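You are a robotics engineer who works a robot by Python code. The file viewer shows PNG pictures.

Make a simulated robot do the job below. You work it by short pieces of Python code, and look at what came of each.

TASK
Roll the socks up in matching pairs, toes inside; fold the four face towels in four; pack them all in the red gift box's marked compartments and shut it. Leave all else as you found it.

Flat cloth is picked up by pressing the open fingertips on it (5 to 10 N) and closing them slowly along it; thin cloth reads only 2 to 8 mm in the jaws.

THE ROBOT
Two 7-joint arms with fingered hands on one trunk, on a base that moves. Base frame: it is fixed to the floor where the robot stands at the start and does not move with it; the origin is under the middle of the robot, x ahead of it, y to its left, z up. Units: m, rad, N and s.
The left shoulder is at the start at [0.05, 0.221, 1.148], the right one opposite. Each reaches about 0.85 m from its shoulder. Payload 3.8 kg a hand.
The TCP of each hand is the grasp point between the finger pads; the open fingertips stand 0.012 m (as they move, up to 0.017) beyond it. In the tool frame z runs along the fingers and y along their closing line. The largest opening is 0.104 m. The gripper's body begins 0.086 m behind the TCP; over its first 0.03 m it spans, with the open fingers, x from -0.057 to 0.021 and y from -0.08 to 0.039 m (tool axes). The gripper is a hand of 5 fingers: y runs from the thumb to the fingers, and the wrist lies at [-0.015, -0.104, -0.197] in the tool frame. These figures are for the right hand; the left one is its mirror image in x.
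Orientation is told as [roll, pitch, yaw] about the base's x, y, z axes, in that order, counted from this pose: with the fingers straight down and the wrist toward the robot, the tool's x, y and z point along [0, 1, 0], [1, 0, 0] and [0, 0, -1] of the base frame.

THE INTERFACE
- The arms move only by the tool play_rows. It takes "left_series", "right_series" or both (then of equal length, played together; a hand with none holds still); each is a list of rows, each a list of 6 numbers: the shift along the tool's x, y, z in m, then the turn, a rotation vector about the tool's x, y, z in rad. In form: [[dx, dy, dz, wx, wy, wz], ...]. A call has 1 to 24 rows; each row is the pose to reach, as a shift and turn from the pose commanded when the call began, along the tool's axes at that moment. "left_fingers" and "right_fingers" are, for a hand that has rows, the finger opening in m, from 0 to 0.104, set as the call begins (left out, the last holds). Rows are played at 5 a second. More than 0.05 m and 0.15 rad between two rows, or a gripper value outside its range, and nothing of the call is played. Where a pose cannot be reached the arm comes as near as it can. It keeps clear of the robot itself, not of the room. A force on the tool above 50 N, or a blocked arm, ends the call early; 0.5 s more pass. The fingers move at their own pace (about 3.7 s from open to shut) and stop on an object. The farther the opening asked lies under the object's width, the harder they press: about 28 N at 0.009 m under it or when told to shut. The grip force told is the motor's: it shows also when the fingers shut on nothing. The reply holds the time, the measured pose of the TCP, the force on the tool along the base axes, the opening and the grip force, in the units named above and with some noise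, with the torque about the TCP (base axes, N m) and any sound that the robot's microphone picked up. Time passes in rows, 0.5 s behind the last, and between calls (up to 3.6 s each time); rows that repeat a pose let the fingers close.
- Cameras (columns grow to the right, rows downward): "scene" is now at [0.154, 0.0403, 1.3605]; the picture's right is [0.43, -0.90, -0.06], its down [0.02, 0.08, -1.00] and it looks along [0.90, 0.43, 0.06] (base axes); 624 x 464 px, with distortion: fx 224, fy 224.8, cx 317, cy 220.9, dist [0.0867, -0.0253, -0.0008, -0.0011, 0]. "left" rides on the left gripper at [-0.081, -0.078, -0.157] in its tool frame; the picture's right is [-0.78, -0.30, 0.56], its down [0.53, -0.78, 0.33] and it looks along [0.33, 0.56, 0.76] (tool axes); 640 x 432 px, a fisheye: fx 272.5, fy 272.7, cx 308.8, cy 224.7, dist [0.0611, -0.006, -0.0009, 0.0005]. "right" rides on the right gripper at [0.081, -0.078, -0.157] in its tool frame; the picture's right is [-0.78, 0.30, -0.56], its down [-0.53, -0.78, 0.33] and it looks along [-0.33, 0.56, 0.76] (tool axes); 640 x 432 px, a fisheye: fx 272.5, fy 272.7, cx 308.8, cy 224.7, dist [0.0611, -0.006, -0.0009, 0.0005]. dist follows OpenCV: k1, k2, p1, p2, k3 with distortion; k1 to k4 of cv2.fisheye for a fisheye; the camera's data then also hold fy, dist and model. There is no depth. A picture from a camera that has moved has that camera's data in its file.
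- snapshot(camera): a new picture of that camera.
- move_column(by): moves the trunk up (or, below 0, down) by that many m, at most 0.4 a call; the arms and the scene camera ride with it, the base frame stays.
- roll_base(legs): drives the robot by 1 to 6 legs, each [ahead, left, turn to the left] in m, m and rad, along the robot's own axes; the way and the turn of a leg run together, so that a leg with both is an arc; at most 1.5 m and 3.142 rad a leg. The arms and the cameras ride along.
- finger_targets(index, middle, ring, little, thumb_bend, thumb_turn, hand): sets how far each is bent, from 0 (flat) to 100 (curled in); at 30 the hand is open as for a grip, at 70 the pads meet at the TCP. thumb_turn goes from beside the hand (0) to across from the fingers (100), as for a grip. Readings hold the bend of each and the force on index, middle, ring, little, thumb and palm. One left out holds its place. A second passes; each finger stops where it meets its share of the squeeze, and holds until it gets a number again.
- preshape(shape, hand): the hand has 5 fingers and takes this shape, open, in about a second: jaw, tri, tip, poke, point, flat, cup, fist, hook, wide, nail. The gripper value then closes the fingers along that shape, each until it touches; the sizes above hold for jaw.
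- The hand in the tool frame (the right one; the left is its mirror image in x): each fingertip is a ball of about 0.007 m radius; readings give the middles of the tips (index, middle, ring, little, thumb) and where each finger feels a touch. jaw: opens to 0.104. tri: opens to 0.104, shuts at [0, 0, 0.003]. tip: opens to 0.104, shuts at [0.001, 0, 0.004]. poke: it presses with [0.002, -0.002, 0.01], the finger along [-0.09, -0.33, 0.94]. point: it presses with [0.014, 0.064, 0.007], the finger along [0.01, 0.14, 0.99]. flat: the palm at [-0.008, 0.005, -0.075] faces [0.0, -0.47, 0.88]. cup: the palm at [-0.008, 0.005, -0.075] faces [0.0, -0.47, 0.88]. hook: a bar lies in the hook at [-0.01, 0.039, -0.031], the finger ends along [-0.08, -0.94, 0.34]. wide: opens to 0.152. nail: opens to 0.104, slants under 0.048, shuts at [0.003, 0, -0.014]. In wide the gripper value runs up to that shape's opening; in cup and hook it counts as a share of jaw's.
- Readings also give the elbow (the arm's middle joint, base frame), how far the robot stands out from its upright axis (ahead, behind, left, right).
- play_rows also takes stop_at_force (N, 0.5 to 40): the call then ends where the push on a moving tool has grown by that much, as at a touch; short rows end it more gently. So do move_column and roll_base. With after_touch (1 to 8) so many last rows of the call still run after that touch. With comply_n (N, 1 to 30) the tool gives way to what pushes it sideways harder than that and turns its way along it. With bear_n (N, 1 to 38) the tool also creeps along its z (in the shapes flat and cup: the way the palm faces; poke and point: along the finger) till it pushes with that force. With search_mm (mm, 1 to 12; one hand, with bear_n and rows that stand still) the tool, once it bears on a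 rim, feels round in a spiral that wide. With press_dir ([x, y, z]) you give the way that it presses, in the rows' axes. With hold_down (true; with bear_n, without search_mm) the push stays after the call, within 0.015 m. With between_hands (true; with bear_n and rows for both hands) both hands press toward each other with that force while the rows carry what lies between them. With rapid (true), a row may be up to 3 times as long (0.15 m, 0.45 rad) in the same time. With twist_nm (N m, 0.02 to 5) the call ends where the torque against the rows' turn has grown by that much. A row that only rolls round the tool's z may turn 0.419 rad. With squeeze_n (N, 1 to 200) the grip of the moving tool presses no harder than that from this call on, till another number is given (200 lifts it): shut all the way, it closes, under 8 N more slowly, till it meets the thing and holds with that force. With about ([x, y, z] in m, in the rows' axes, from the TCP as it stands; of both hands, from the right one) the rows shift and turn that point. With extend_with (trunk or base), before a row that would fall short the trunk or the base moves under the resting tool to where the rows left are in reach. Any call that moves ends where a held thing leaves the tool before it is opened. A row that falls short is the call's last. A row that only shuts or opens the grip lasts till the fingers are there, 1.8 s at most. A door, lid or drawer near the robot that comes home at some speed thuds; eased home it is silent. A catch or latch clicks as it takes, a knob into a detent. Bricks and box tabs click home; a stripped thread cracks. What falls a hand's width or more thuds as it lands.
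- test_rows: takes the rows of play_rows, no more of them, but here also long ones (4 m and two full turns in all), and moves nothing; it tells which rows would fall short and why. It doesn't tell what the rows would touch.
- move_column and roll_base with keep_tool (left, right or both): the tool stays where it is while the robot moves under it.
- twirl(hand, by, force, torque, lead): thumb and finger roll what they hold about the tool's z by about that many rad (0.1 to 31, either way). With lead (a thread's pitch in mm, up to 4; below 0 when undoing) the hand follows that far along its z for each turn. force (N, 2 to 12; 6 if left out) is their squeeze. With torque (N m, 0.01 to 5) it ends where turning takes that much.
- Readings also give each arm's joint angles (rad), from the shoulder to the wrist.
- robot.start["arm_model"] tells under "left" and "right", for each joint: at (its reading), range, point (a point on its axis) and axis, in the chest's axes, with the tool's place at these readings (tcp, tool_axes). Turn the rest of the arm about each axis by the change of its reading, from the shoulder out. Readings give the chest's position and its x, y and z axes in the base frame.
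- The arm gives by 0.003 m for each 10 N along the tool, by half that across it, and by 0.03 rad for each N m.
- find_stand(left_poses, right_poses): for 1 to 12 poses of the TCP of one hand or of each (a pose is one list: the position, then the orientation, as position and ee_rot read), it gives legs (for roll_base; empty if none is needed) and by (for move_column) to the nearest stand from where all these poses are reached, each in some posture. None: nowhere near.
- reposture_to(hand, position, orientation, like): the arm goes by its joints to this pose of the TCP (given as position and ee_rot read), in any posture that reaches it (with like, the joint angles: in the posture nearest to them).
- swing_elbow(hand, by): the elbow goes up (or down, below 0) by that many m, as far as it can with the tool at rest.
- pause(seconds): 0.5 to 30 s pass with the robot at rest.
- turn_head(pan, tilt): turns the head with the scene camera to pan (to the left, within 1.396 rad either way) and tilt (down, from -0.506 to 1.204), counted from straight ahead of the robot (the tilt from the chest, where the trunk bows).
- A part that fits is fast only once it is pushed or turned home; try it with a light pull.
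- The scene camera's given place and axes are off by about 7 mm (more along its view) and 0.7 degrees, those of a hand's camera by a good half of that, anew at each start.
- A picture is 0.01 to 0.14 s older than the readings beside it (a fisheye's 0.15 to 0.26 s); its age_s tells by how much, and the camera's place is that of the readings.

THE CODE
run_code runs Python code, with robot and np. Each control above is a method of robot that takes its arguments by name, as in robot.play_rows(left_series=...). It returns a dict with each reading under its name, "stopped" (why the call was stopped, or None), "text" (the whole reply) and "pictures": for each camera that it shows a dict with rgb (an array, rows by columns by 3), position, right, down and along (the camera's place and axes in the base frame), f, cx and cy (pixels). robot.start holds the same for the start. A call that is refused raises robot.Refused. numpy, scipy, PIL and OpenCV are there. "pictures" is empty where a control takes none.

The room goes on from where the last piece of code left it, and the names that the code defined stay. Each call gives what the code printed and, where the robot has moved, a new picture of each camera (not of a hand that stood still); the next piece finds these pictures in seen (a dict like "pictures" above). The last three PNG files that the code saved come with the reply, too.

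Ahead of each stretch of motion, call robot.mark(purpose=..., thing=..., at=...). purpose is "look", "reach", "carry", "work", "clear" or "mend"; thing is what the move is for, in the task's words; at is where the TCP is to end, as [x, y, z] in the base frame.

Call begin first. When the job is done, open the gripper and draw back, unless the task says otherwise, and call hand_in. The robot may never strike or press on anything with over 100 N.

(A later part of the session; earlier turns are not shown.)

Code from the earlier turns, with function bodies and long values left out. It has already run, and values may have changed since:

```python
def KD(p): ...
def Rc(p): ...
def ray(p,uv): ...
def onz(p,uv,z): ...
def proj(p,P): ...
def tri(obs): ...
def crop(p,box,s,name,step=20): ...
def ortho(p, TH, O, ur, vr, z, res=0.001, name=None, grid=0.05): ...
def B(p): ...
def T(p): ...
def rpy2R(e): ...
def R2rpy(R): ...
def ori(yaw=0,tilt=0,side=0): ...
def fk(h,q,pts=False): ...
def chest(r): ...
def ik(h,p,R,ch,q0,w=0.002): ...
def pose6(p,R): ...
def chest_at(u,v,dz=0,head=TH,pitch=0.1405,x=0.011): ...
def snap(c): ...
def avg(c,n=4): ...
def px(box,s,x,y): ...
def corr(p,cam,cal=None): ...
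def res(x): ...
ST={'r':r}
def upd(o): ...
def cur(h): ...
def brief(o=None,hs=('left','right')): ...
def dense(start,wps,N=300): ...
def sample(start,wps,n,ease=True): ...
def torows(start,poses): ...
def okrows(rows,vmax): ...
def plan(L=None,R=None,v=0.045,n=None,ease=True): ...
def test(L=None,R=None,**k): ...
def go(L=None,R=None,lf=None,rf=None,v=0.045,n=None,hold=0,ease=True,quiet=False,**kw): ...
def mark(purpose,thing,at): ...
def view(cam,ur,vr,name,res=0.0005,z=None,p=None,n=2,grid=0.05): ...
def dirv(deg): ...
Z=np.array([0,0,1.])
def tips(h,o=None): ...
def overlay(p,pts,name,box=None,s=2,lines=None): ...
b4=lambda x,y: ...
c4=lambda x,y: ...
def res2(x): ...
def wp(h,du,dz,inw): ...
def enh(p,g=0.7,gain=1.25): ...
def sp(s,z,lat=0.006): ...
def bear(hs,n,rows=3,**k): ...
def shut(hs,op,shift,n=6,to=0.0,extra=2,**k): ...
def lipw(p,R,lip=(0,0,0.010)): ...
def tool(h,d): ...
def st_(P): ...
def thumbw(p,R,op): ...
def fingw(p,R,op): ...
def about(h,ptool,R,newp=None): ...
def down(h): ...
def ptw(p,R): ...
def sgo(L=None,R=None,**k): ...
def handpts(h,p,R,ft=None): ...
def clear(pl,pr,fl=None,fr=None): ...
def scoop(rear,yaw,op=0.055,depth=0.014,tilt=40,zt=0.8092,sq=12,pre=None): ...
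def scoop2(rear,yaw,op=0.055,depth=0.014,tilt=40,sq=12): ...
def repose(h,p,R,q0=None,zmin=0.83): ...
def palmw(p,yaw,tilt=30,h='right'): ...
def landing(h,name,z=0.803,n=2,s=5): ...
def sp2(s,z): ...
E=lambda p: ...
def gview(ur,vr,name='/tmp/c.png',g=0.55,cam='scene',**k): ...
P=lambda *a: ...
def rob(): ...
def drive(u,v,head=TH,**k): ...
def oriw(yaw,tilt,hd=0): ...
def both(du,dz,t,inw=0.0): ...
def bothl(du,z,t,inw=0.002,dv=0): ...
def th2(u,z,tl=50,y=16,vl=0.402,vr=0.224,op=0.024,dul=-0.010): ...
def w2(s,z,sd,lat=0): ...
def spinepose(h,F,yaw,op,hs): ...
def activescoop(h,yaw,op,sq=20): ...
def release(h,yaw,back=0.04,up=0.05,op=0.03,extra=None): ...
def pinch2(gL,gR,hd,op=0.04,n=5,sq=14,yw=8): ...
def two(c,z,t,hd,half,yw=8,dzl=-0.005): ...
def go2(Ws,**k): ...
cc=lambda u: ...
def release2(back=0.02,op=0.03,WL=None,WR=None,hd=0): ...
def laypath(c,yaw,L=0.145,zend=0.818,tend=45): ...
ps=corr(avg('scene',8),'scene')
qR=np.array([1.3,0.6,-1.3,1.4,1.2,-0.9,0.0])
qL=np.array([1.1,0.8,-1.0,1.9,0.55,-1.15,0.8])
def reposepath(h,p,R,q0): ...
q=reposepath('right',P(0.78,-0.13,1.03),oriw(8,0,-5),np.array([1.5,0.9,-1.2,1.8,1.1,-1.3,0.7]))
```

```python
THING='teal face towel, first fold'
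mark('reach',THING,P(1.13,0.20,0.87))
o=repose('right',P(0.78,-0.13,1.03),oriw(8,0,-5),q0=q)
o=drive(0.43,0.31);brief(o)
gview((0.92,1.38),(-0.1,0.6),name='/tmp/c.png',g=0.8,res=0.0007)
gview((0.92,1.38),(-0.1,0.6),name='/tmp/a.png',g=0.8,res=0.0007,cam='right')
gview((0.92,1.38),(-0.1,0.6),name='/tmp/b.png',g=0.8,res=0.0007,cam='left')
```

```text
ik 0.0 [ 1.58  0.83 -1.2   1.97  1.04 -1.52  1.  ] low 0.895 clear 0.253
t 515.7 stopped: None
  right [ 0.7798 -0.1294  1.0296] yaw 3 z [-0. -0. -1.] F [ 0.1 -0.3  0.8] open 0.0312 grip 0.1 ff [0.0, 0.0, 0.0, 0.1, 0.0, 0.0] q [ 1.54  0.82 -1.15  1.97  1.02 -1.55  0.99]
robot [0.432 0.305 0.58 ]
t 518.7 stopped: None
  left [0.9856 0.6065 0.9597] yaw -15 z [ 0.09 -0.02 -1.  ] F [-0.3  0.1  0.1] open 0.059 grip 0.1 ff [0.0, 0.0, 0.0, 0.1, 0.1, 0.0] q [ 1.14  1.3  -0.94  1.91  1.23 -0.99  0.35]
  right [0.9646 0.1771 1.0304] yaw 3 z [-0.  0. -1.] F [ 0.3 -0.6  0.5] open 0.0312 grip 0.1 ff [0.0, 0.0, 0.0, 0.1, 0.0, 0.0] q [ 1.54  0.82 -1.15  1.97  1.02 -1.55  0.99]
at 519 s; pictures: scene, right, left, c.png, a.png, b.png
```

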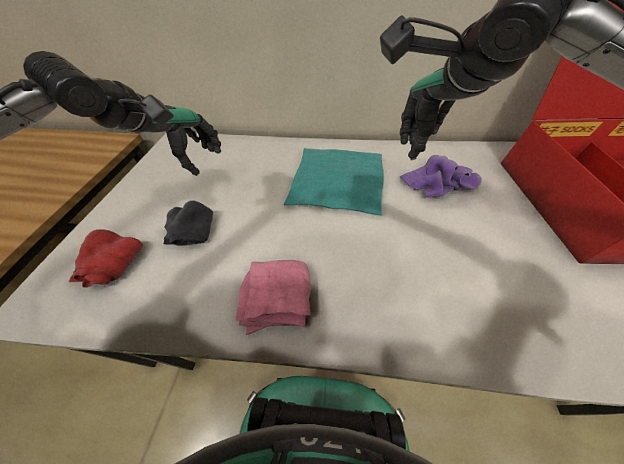

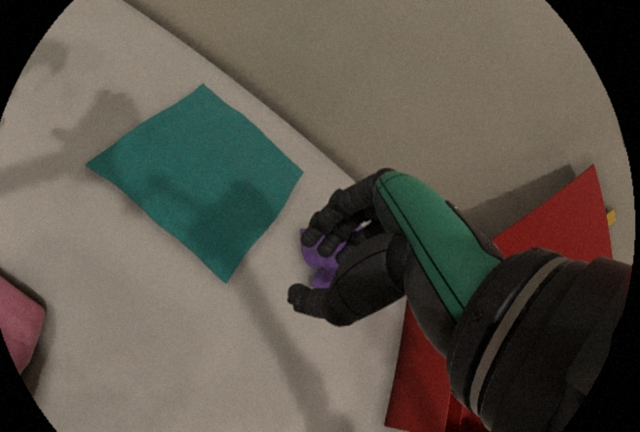

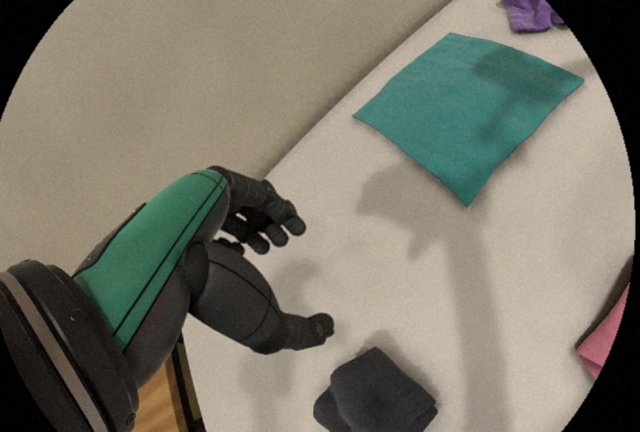

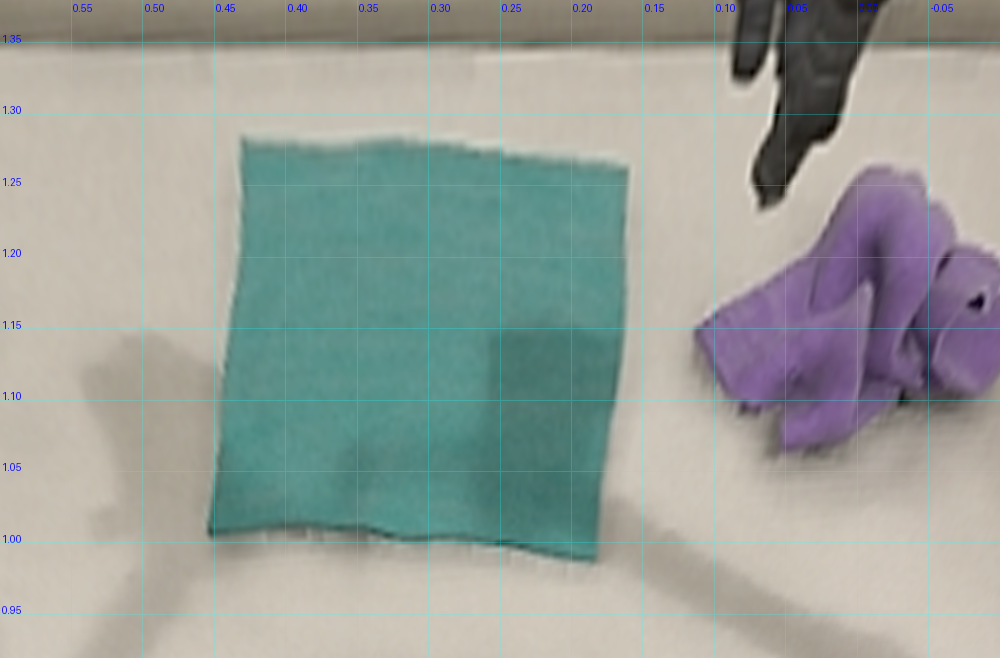

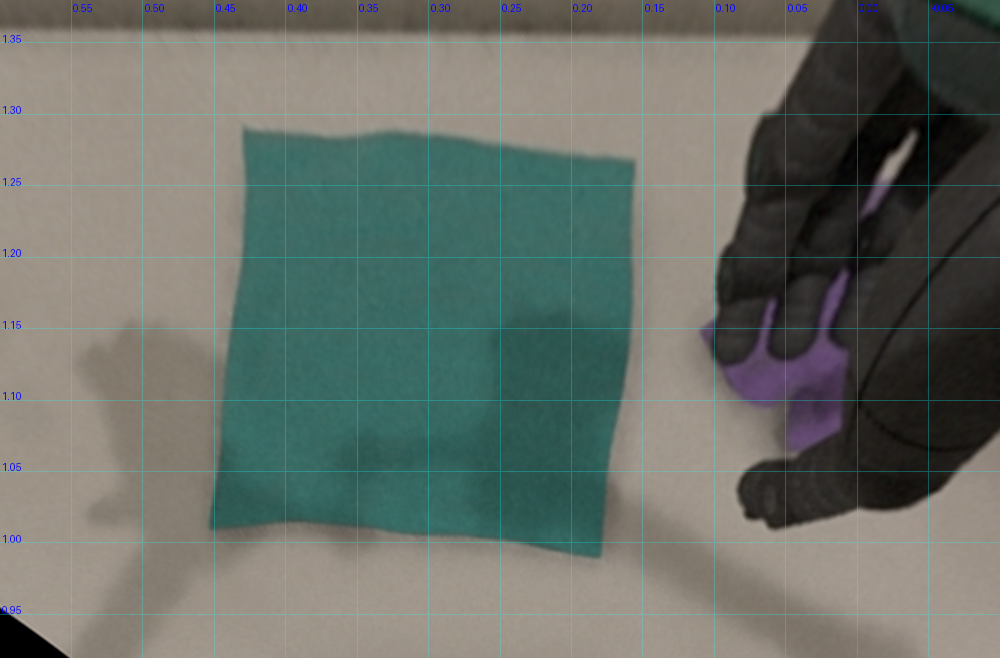

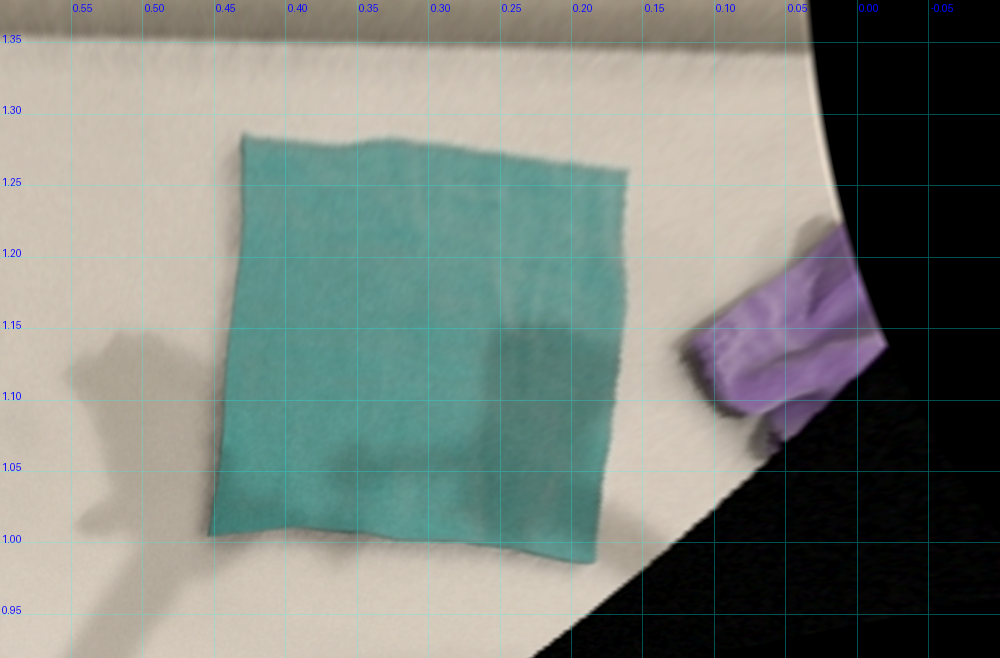

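```python
gL=P(1.1455,0.407,0);gR=P(1.132,0.191,0);hd=-3.6;yw=6;op=0.052
for t in (0,45): print(clear((gL+Z*0.812,oriw(-yw,t,hd)),(gR+Z*0.817,oriw(yw,t,hd))))
mark('reach',THING,gR+Z*0.817)
o=sgo(R=[(gR+P(-0.03,0,0.90),oriw(yw,0,hd)),(gR+Z*0.845,oriw(yw,0,hd)),(gR+Z*0.824,oriw(yw,0,hd))],L=[(gL+P(-0.03,0.03,0.89),oriw(-yw,0,hd)),(gL+Z*0.84,oriw(-yw,0,hd)),(gL+Z*0.819,oriw(-yw,0,hd))],lf=op,rf=op,v=0.035)
landing('left','/tmp/a.png');landing('right','/tmp/b.png')
```

```text
(np.float64(0.015), np.int64(15), np.int64(15))
(np.float64(0.015), np.int64(15), np.int64(15))
t 521.6 stopped: None
  left [1.1457 0.4073 0.8179] yaw -10 z [ 0.  0. -1.] F [-0.3  0.1  0. ] open 0.052 grip 0.0 ff [0.0, 0.0, 0.0, 0.0, 0.1, 0.0] q [ 1.29  0.3  -1.16  0.92  0.81 -0.94  0.48]
  right [1.1323 0.1915 0.8235] yaw 2 z [ 0.  0. -1.] F [ 0.3 -0.3  0.6] open 0.0516 grip 0.0 ff [0.0, 0.0, 0.0, 0.0, 0.0, 0.0] q [ 1.34  0.37 -1.3   1.04  0.8  -0.98  0.72]
   > left joints allow a turn about the tool's z of: [0.698, -0.873]
   > right joints allow a turn about the tool's z of: [0.873, -0.873]
at 522 s; pictures: scene, right, left, a.png, b.png
```

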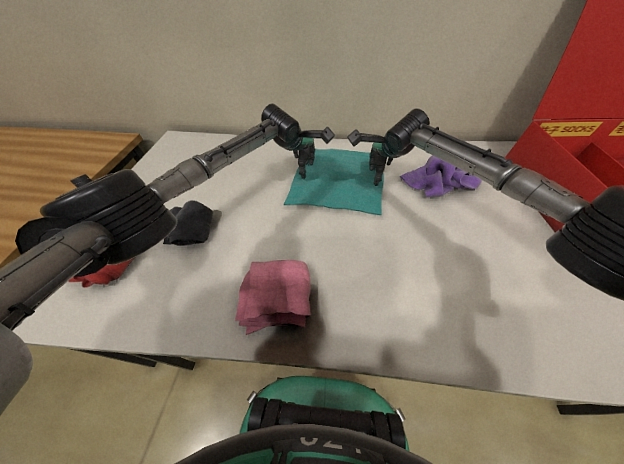

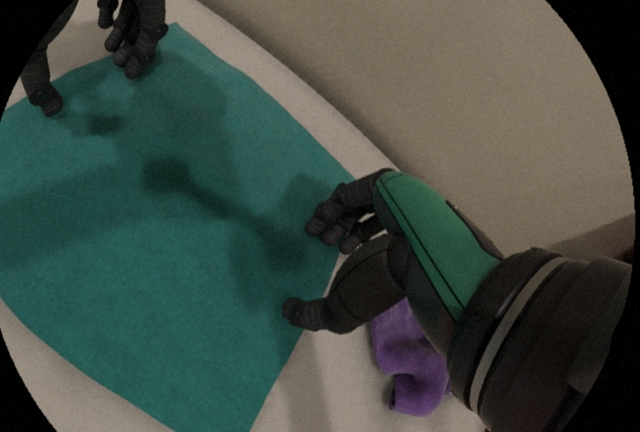

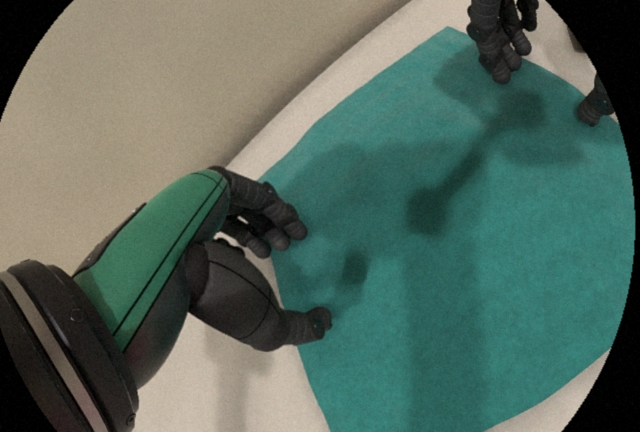

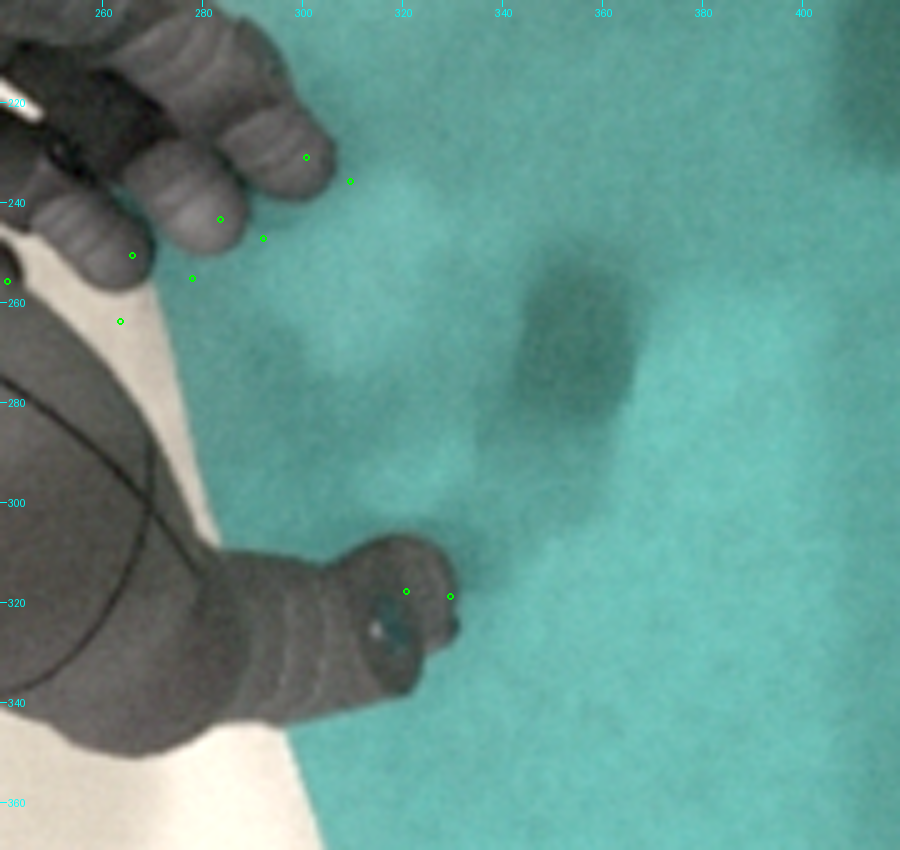

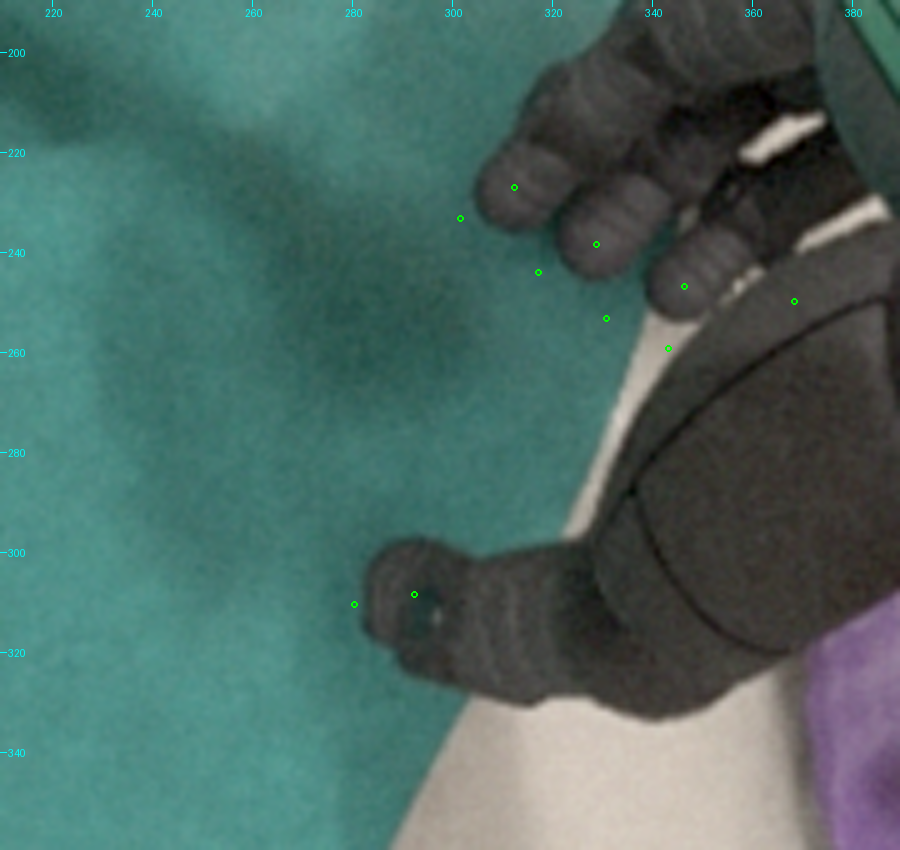

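```python
mark('work',THING,gR+Z*0.817)
o=bear(('left','right'),6,5);print(tips('left')[[0,1,4]].round(4),tips('right')[[0,1,4]].round(4));brief(o)
o=shut(('left','right'),op,0.0,n=6,extra=3,squeeze_n=24);brief(o)
pl=avg('left',3);pr=avg('right',3)
crop(enh(pl),(200,20,640,400),2,'/tmp/a.png')
crop(enh(pr),(0,20,440,400),2,'/tmp/b.png')
```

```text
[[1.178  0.3951 0.8075]
 [1.181  0.4129 0.8066]
 [1.113  0.4134 0.808 ]] [[1.165  0.1992 0.812 ]
 [1.1659 0.1818 0.8139]
 [1.0981 0.19   0.8131]]
t 523.1 stopped: None
  left [1.1465 0.4073 0.8106] yaw -10 z [ 0.  0. -1.] F [0.1 0.7 5.8] open 0.052 grip 0.2 ff [0.1, 0.0, 0.0, 0.0, 0.0, 0.0] q [ 1.28  0.28 -1.16  0.88  0.81 -0.92  0.46]
  right [1.1323 0.1916 0.8165] yaw 2 z [ 0.  0. -1.] F [ 0.2 -0.7  4.5] open 0.052 grip 0.0 ff [0.0, 0.0, 0.0, 0.0, 0.0, 0.1] q [ 1.33  0.36 -1.31  1.02  0.79 -0.96  0.72]
   > left joints allow a turn about the tool's z of: [0.524, -0.873]
   > right joints allow a turn about the tool's z of: [0.873, -0.873]
t 528.2 stopped: None
  left [1.1456 0.406  0.8116] yaw -10 z [ 0. -0. -1.] F [-1.8 -0.6  6.2] open 0.0 grip 24.6 ff [0.0, 0.1, 0.1, 0.1, 0.1, 0.1] q [ 1.28  0.28 -1.16  0.88  0.81 -0.92  0.46]
  right [1.1315 0.1924 0.8175] yaw 2 z [ 0.  0. -1.] F [0.9 0.8 6.4] open 0.0 grip 23.7 ff [0.0, 0.1, 0.1, 0.0, 0.1, 0.0] q [ 1.32  0.37 -1.3   1.03  0.79 -0.96  0.73]
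   > left joints allow a turn about the tool's z of: [0.524, -0.873]
   > right joints allow a turn about the tool's z of: [0.873, -0.873]
at 528 s; pictures: scene, right, left, a.png, b.png
```

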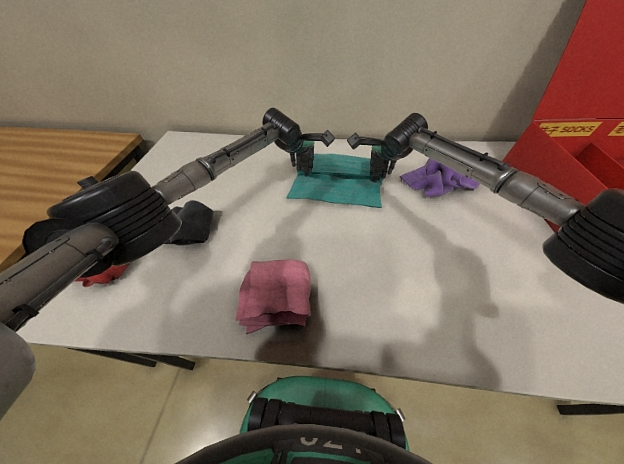

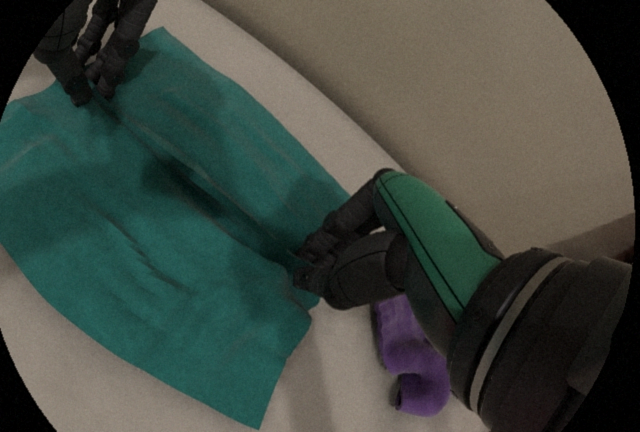

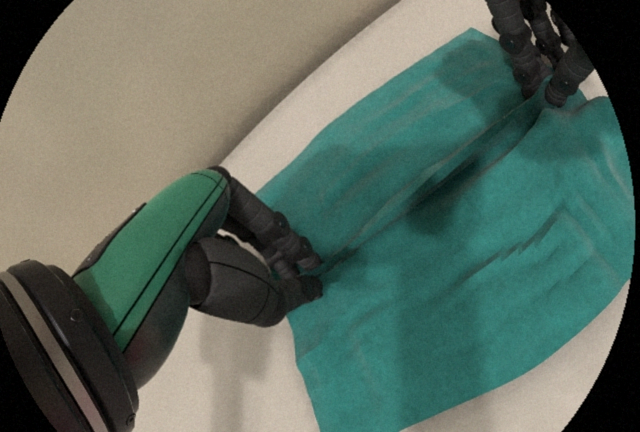

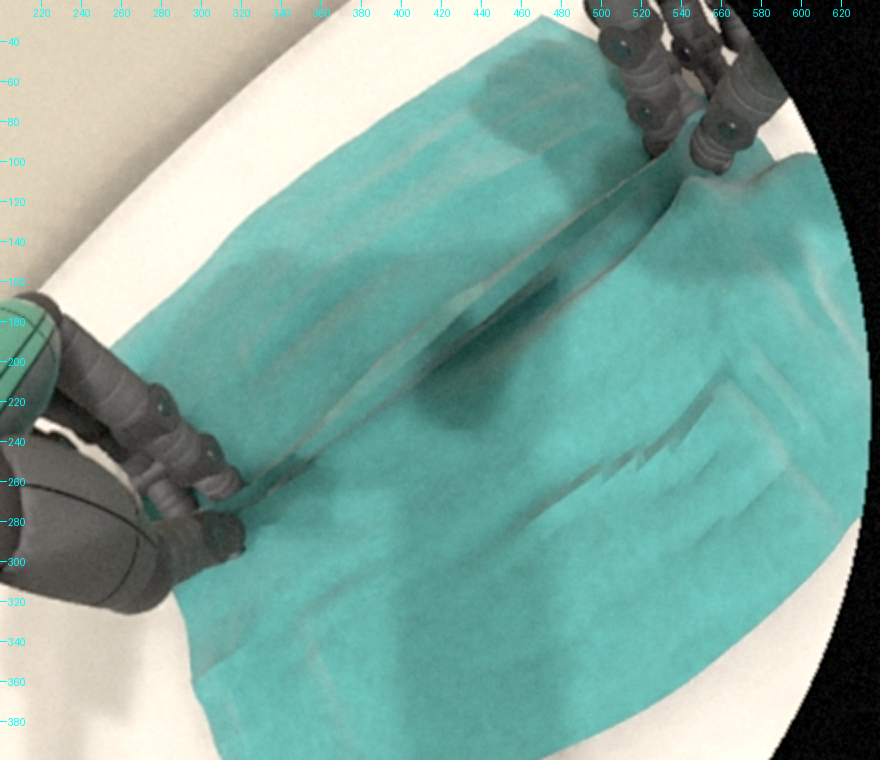

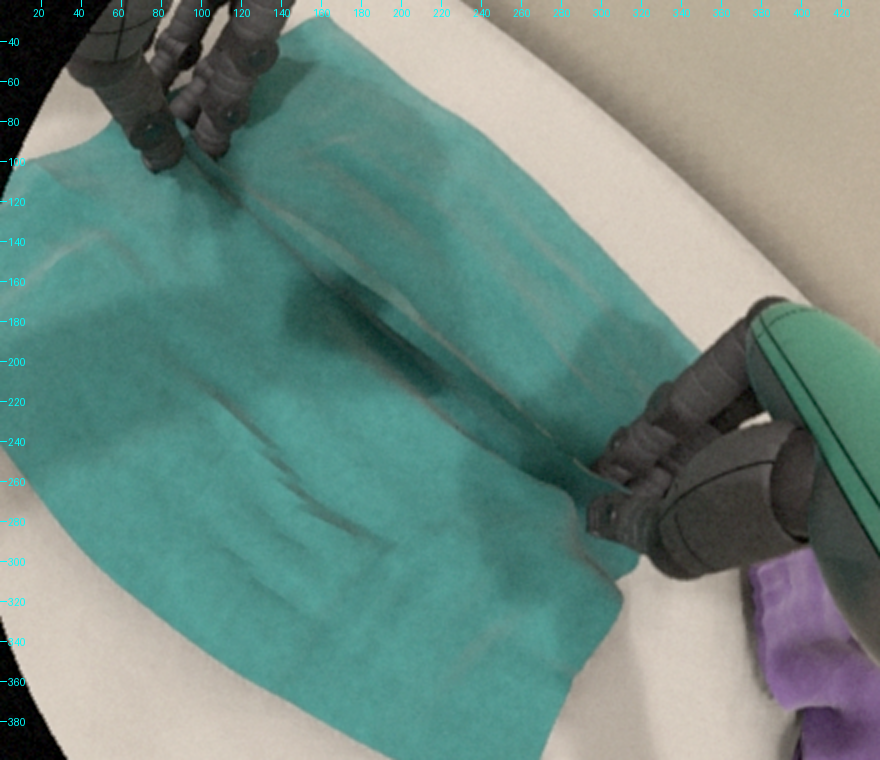

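```python
c0=(gL+gR)/2;half=np.linalg.norm(gL-gR)/2-0.002
def tw(du,z,t): return two(c0+dirv(hd)*du,z,t,hd,half,yw)
mark('work',THING,tw(-0.03,0.955,0)[1][0])
o=go2([tw(0,0.84,0),tw(-0.005,0.90,0),tw(-0.03,0.958,3)],v=0.022)
pl=avg('left',3);pr=avg('right',3)
crop(enh(pl),(200,20,640,400),2,'/tmp/a.png')
crop(enh(pr),(0,20,440,400),2,'/tmp/b.png')
crop(enh(avg('scene',4)),(260,80,420,220),6,'/tmp/c.png')
```

```text
t 530.8 stopped: None
  left [1.1158 0.4081 0.9593] yaw -9 z [ 0.05 -0.   -1.  ] F [-0.3 -1.1 -0.2] open 0.0 grip 24.6 ff [0.0, 0.0, 0.0, 0.1, 0.0, 0.1] q [ 1.41  0.48 -1.1   1.31  0.84 -1.23  0.59]
  right [1.103  0.1945 0.965 ] yaw 2 z [ 0.05 -0.01 -1.  ] F [0.2 0.8 0.5] open 0.0 grip 24.0 ff [0.0, 0.0, 0.0, 0.1, 0.1, 0.0] q [ 1.49  0.51 -1.23  1.38  0.85 -1.27  0.79]
   > left joints allow a turn about the tool's z of: [1.222, -1.396]
   > right joints allow a turn about the tool's z of: [1.396, -1.396]
at 532 s; pictures: scene, right, left, a.png, b.png, c.png
```

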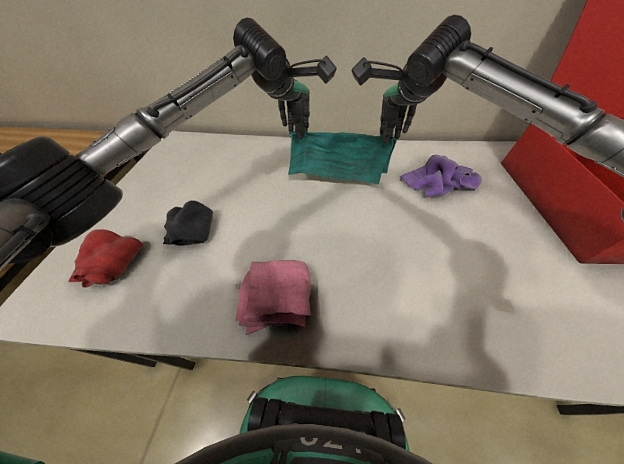

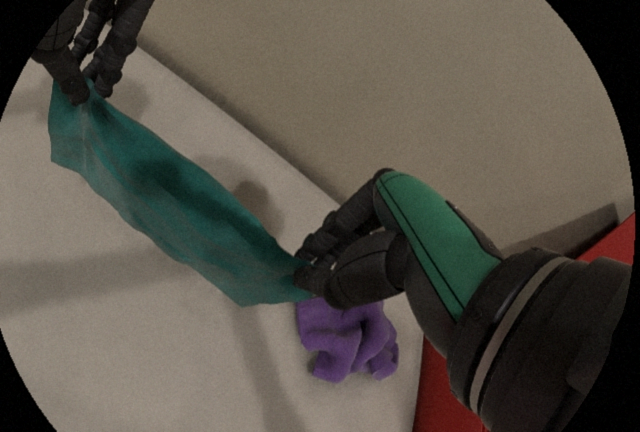

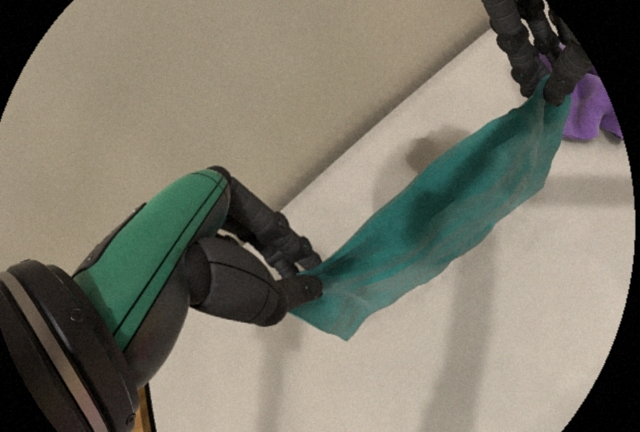

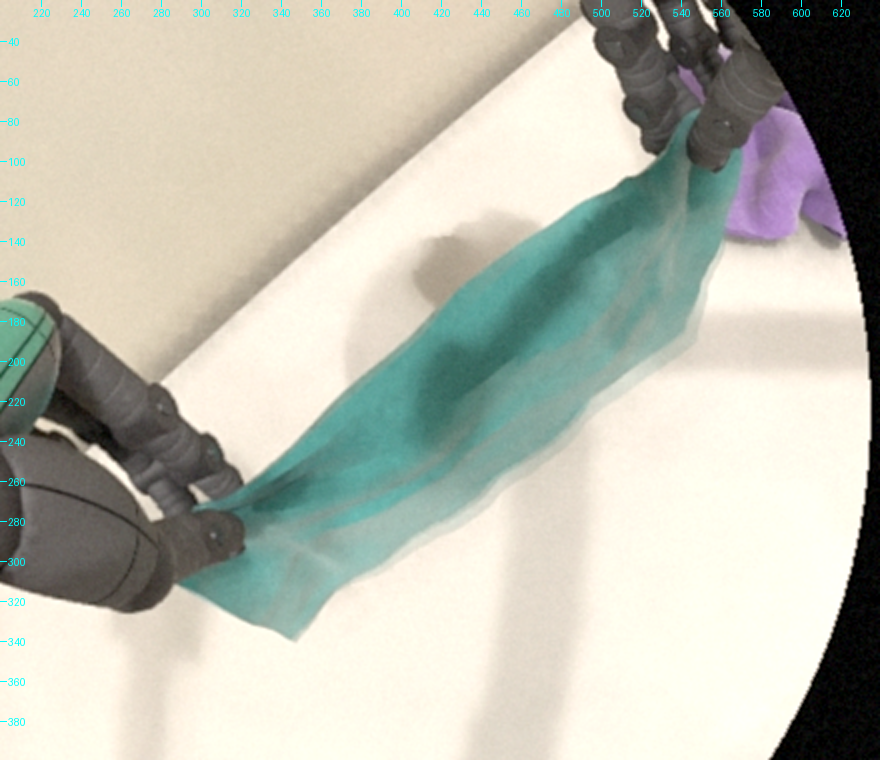

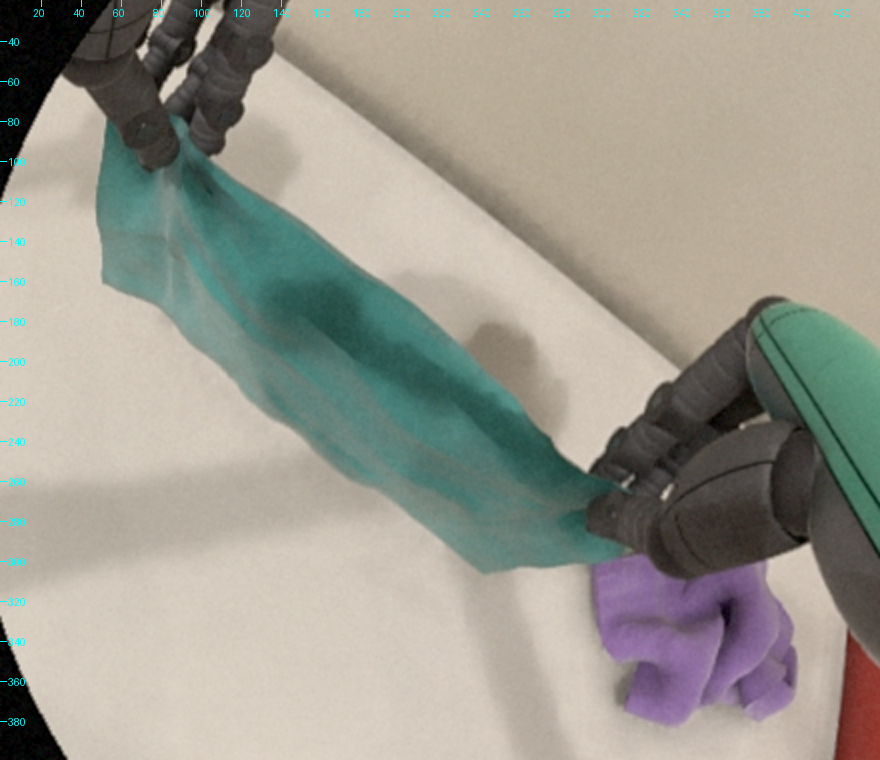

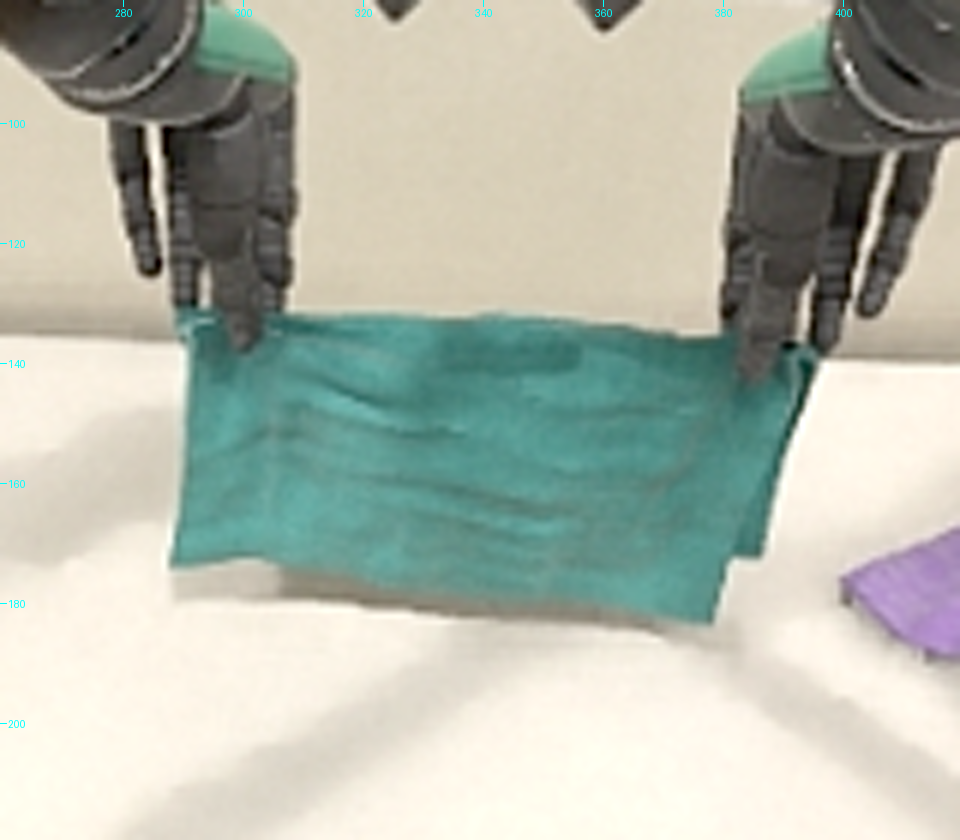

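```python
half-=0.0015
Ws=[tw(-0.055,0.93,14),tw(-0.095,0.90,26),tw(-0.145,0.858,36),tw(-0.19,0.817,42)]
print([clear(*w)[0] for w in Ws])
mark('work',THING,Ws[-1][1][0])
o=go2(Ws,v=0.018)
pl=avg('left',3);pr=avg('right',3)
crop(enh(pl),(200,20,640,400),2,'/tmp/a.png')
crop(enh(pr),(0,20,440,400),2,'/tmp/b.png')
gview((0.85,1.2),(0.05,0.55),name='/tmp/c.png',g=0.8)
```

```text
[np.float64(0.008), np.float64(0.008), np.float64(0.008), np.float64(0.008)]
t 536.0 stopped: None
  left [0.9486 0.4157 0.8197] yaw -12 z [ 0.67 -0.04 -0.74] F [-0.1 -0.3  0.2] open 0.0 grip 23.8 ff [0.0, 0.0, 0.0, 0.0, 0.0, 0.0] q [ 0.64  0.89 -1.24  2.07 -0.7  -1.    1.57]
  right [0.9364 0.2067 0.8236] yaw 4 z [ 0.67 -0.04 -0.74] F [0.2 0.3 0.5] open 0.0 grip 23.9 ff [0.0, 0.0, 0.1, 0.1, 0.0, 0.0] q [ 0.9   0.82 -1.55  2.08 -0.63 -1.3   1.67]
   > left joints allow a turn about the tool's z of: [1.571, -2.618]
   > right joints allow a turn about the tool's z of: [2.443, -1.745]
at 536 s; pictures: scene, right, left, a.png, b.png, c.png
```

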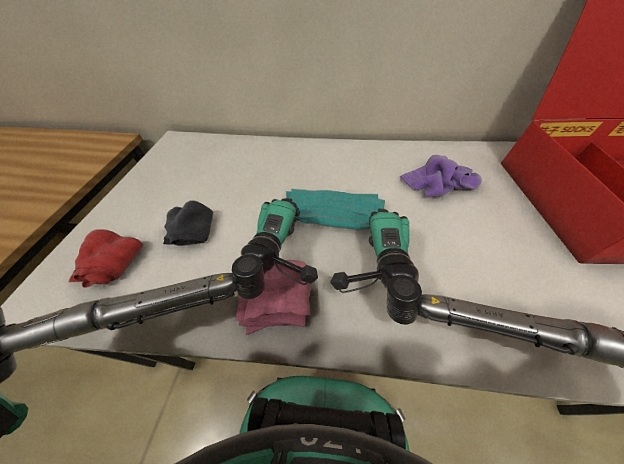

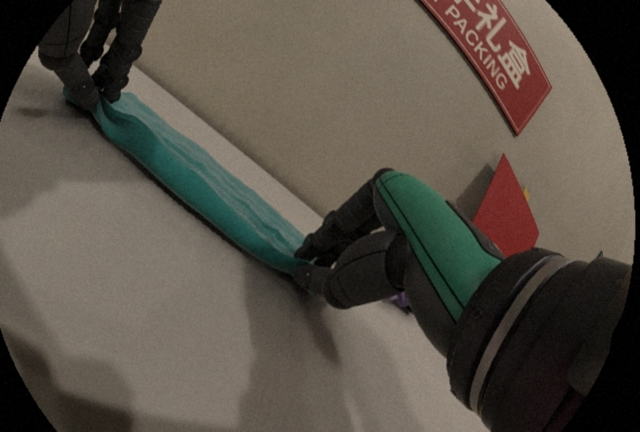

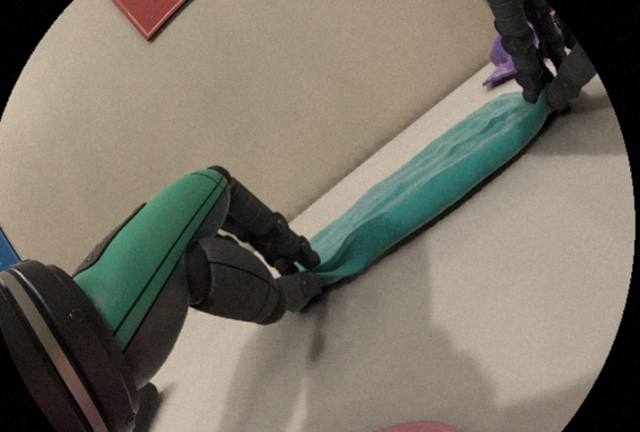

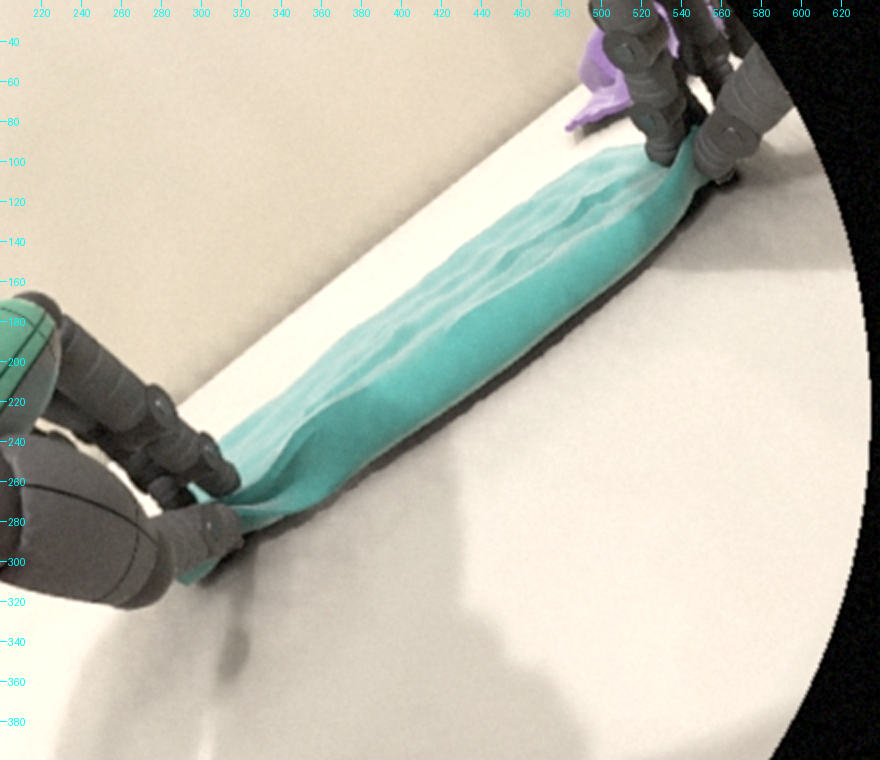

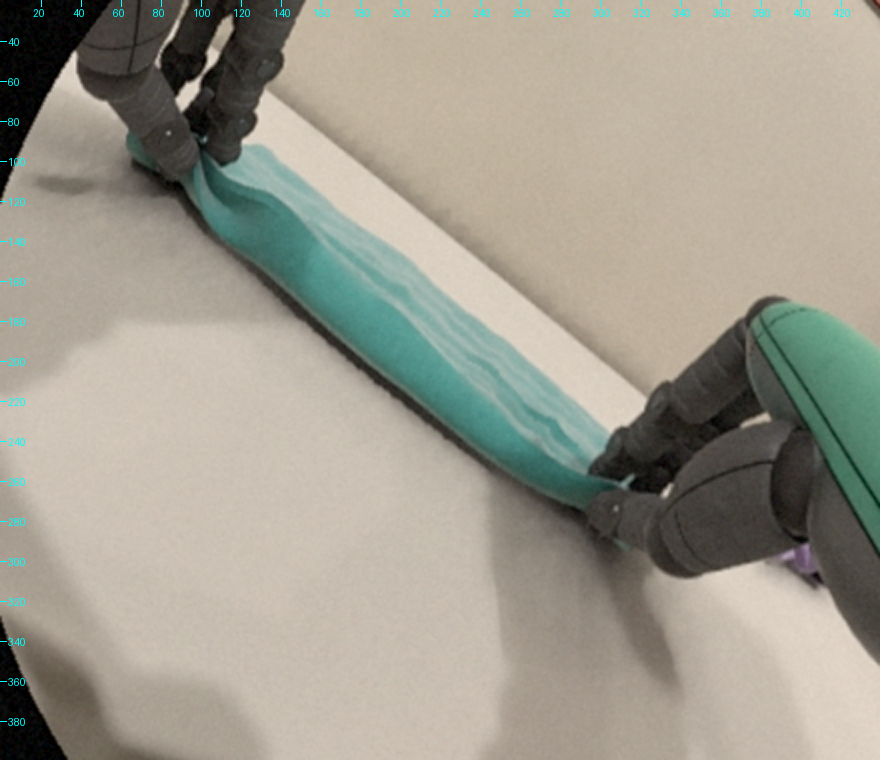

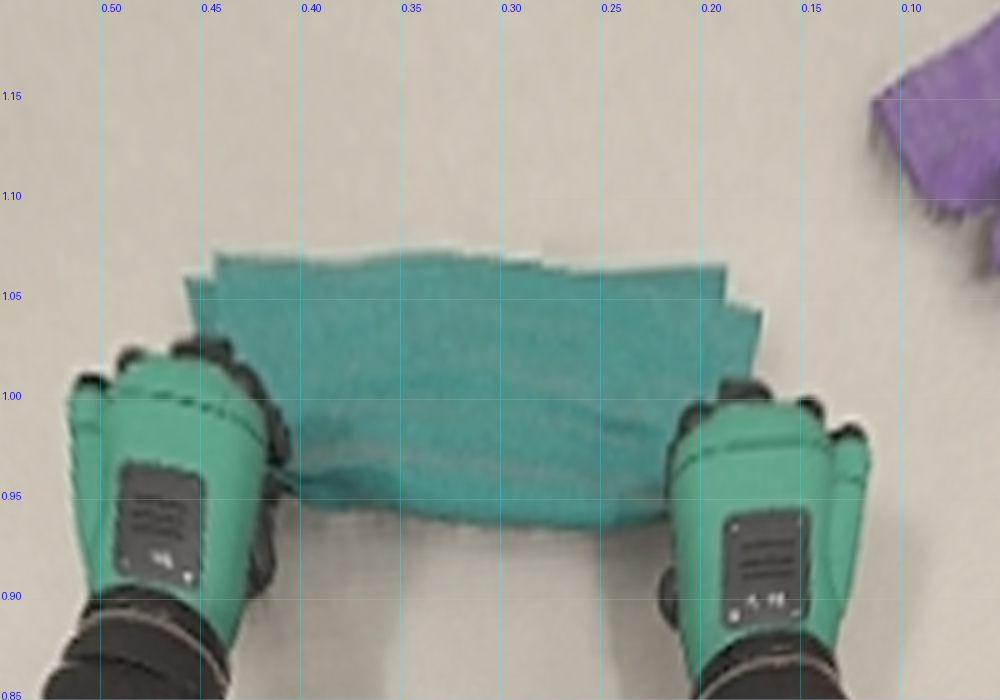

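```python
WL=[(P(0.92,0.45,0.88),ori(-12,32)),(P(0.98,0.58,0.95),ori(-15,12))]
WR=[(P(0.915,0.19,0.88),ori(15,30)),(P(0.97,0.24,0.90),ori(60,8)),(P(1.0,0.31,0.875),ori(86,0))]
o=release2(WL=WL,WR=WR,hd=hd)
gview((0.85,1.2),(0.05,0.55),name='/tmp/c.png',g=0.8)
gview((0.85,1.2),(0.05,0.55),name='/tmp/a.png',g=0.7,cam='right')
gview((0.85,1.2),(0.05,0.55),name='/tmp/b.png',g=0.7,cam='left')
```

```text
t 541.3 stopped: None
  left [0.9815 0.58   0.9488] yaw -15 z [ 0.2  -0.06 -0.98] F [-0.2 -0.2  0. ] open 0.031 grip 0.2 ff [0.0, 0.1, 0.0, 0.0, 0.0, 0.0] q [ 1.1   1.35 -1.    2.03  1.06 -0.83  0.53]
  right [1.0011 0.3088 0.8747] yaw 86 z [-0. -0. -1.] F [ 0.3 -0.3  0.9] open 0.031 grip 0.0 ff [0.0, 0.0, 0.0, 0.0, 0.0, 0.1] q [ 1.58  0.41 -1.61  1.2   1.98 -1.   -0.88]
   > left joints allow a turn about the tool's z of: [3.316, -2.443]
   > right joints allow a turn about the tool's z of: [3.142, -0.698]
at 541 s; pictures: scene, right, left, c.png, a.png, b.png
```

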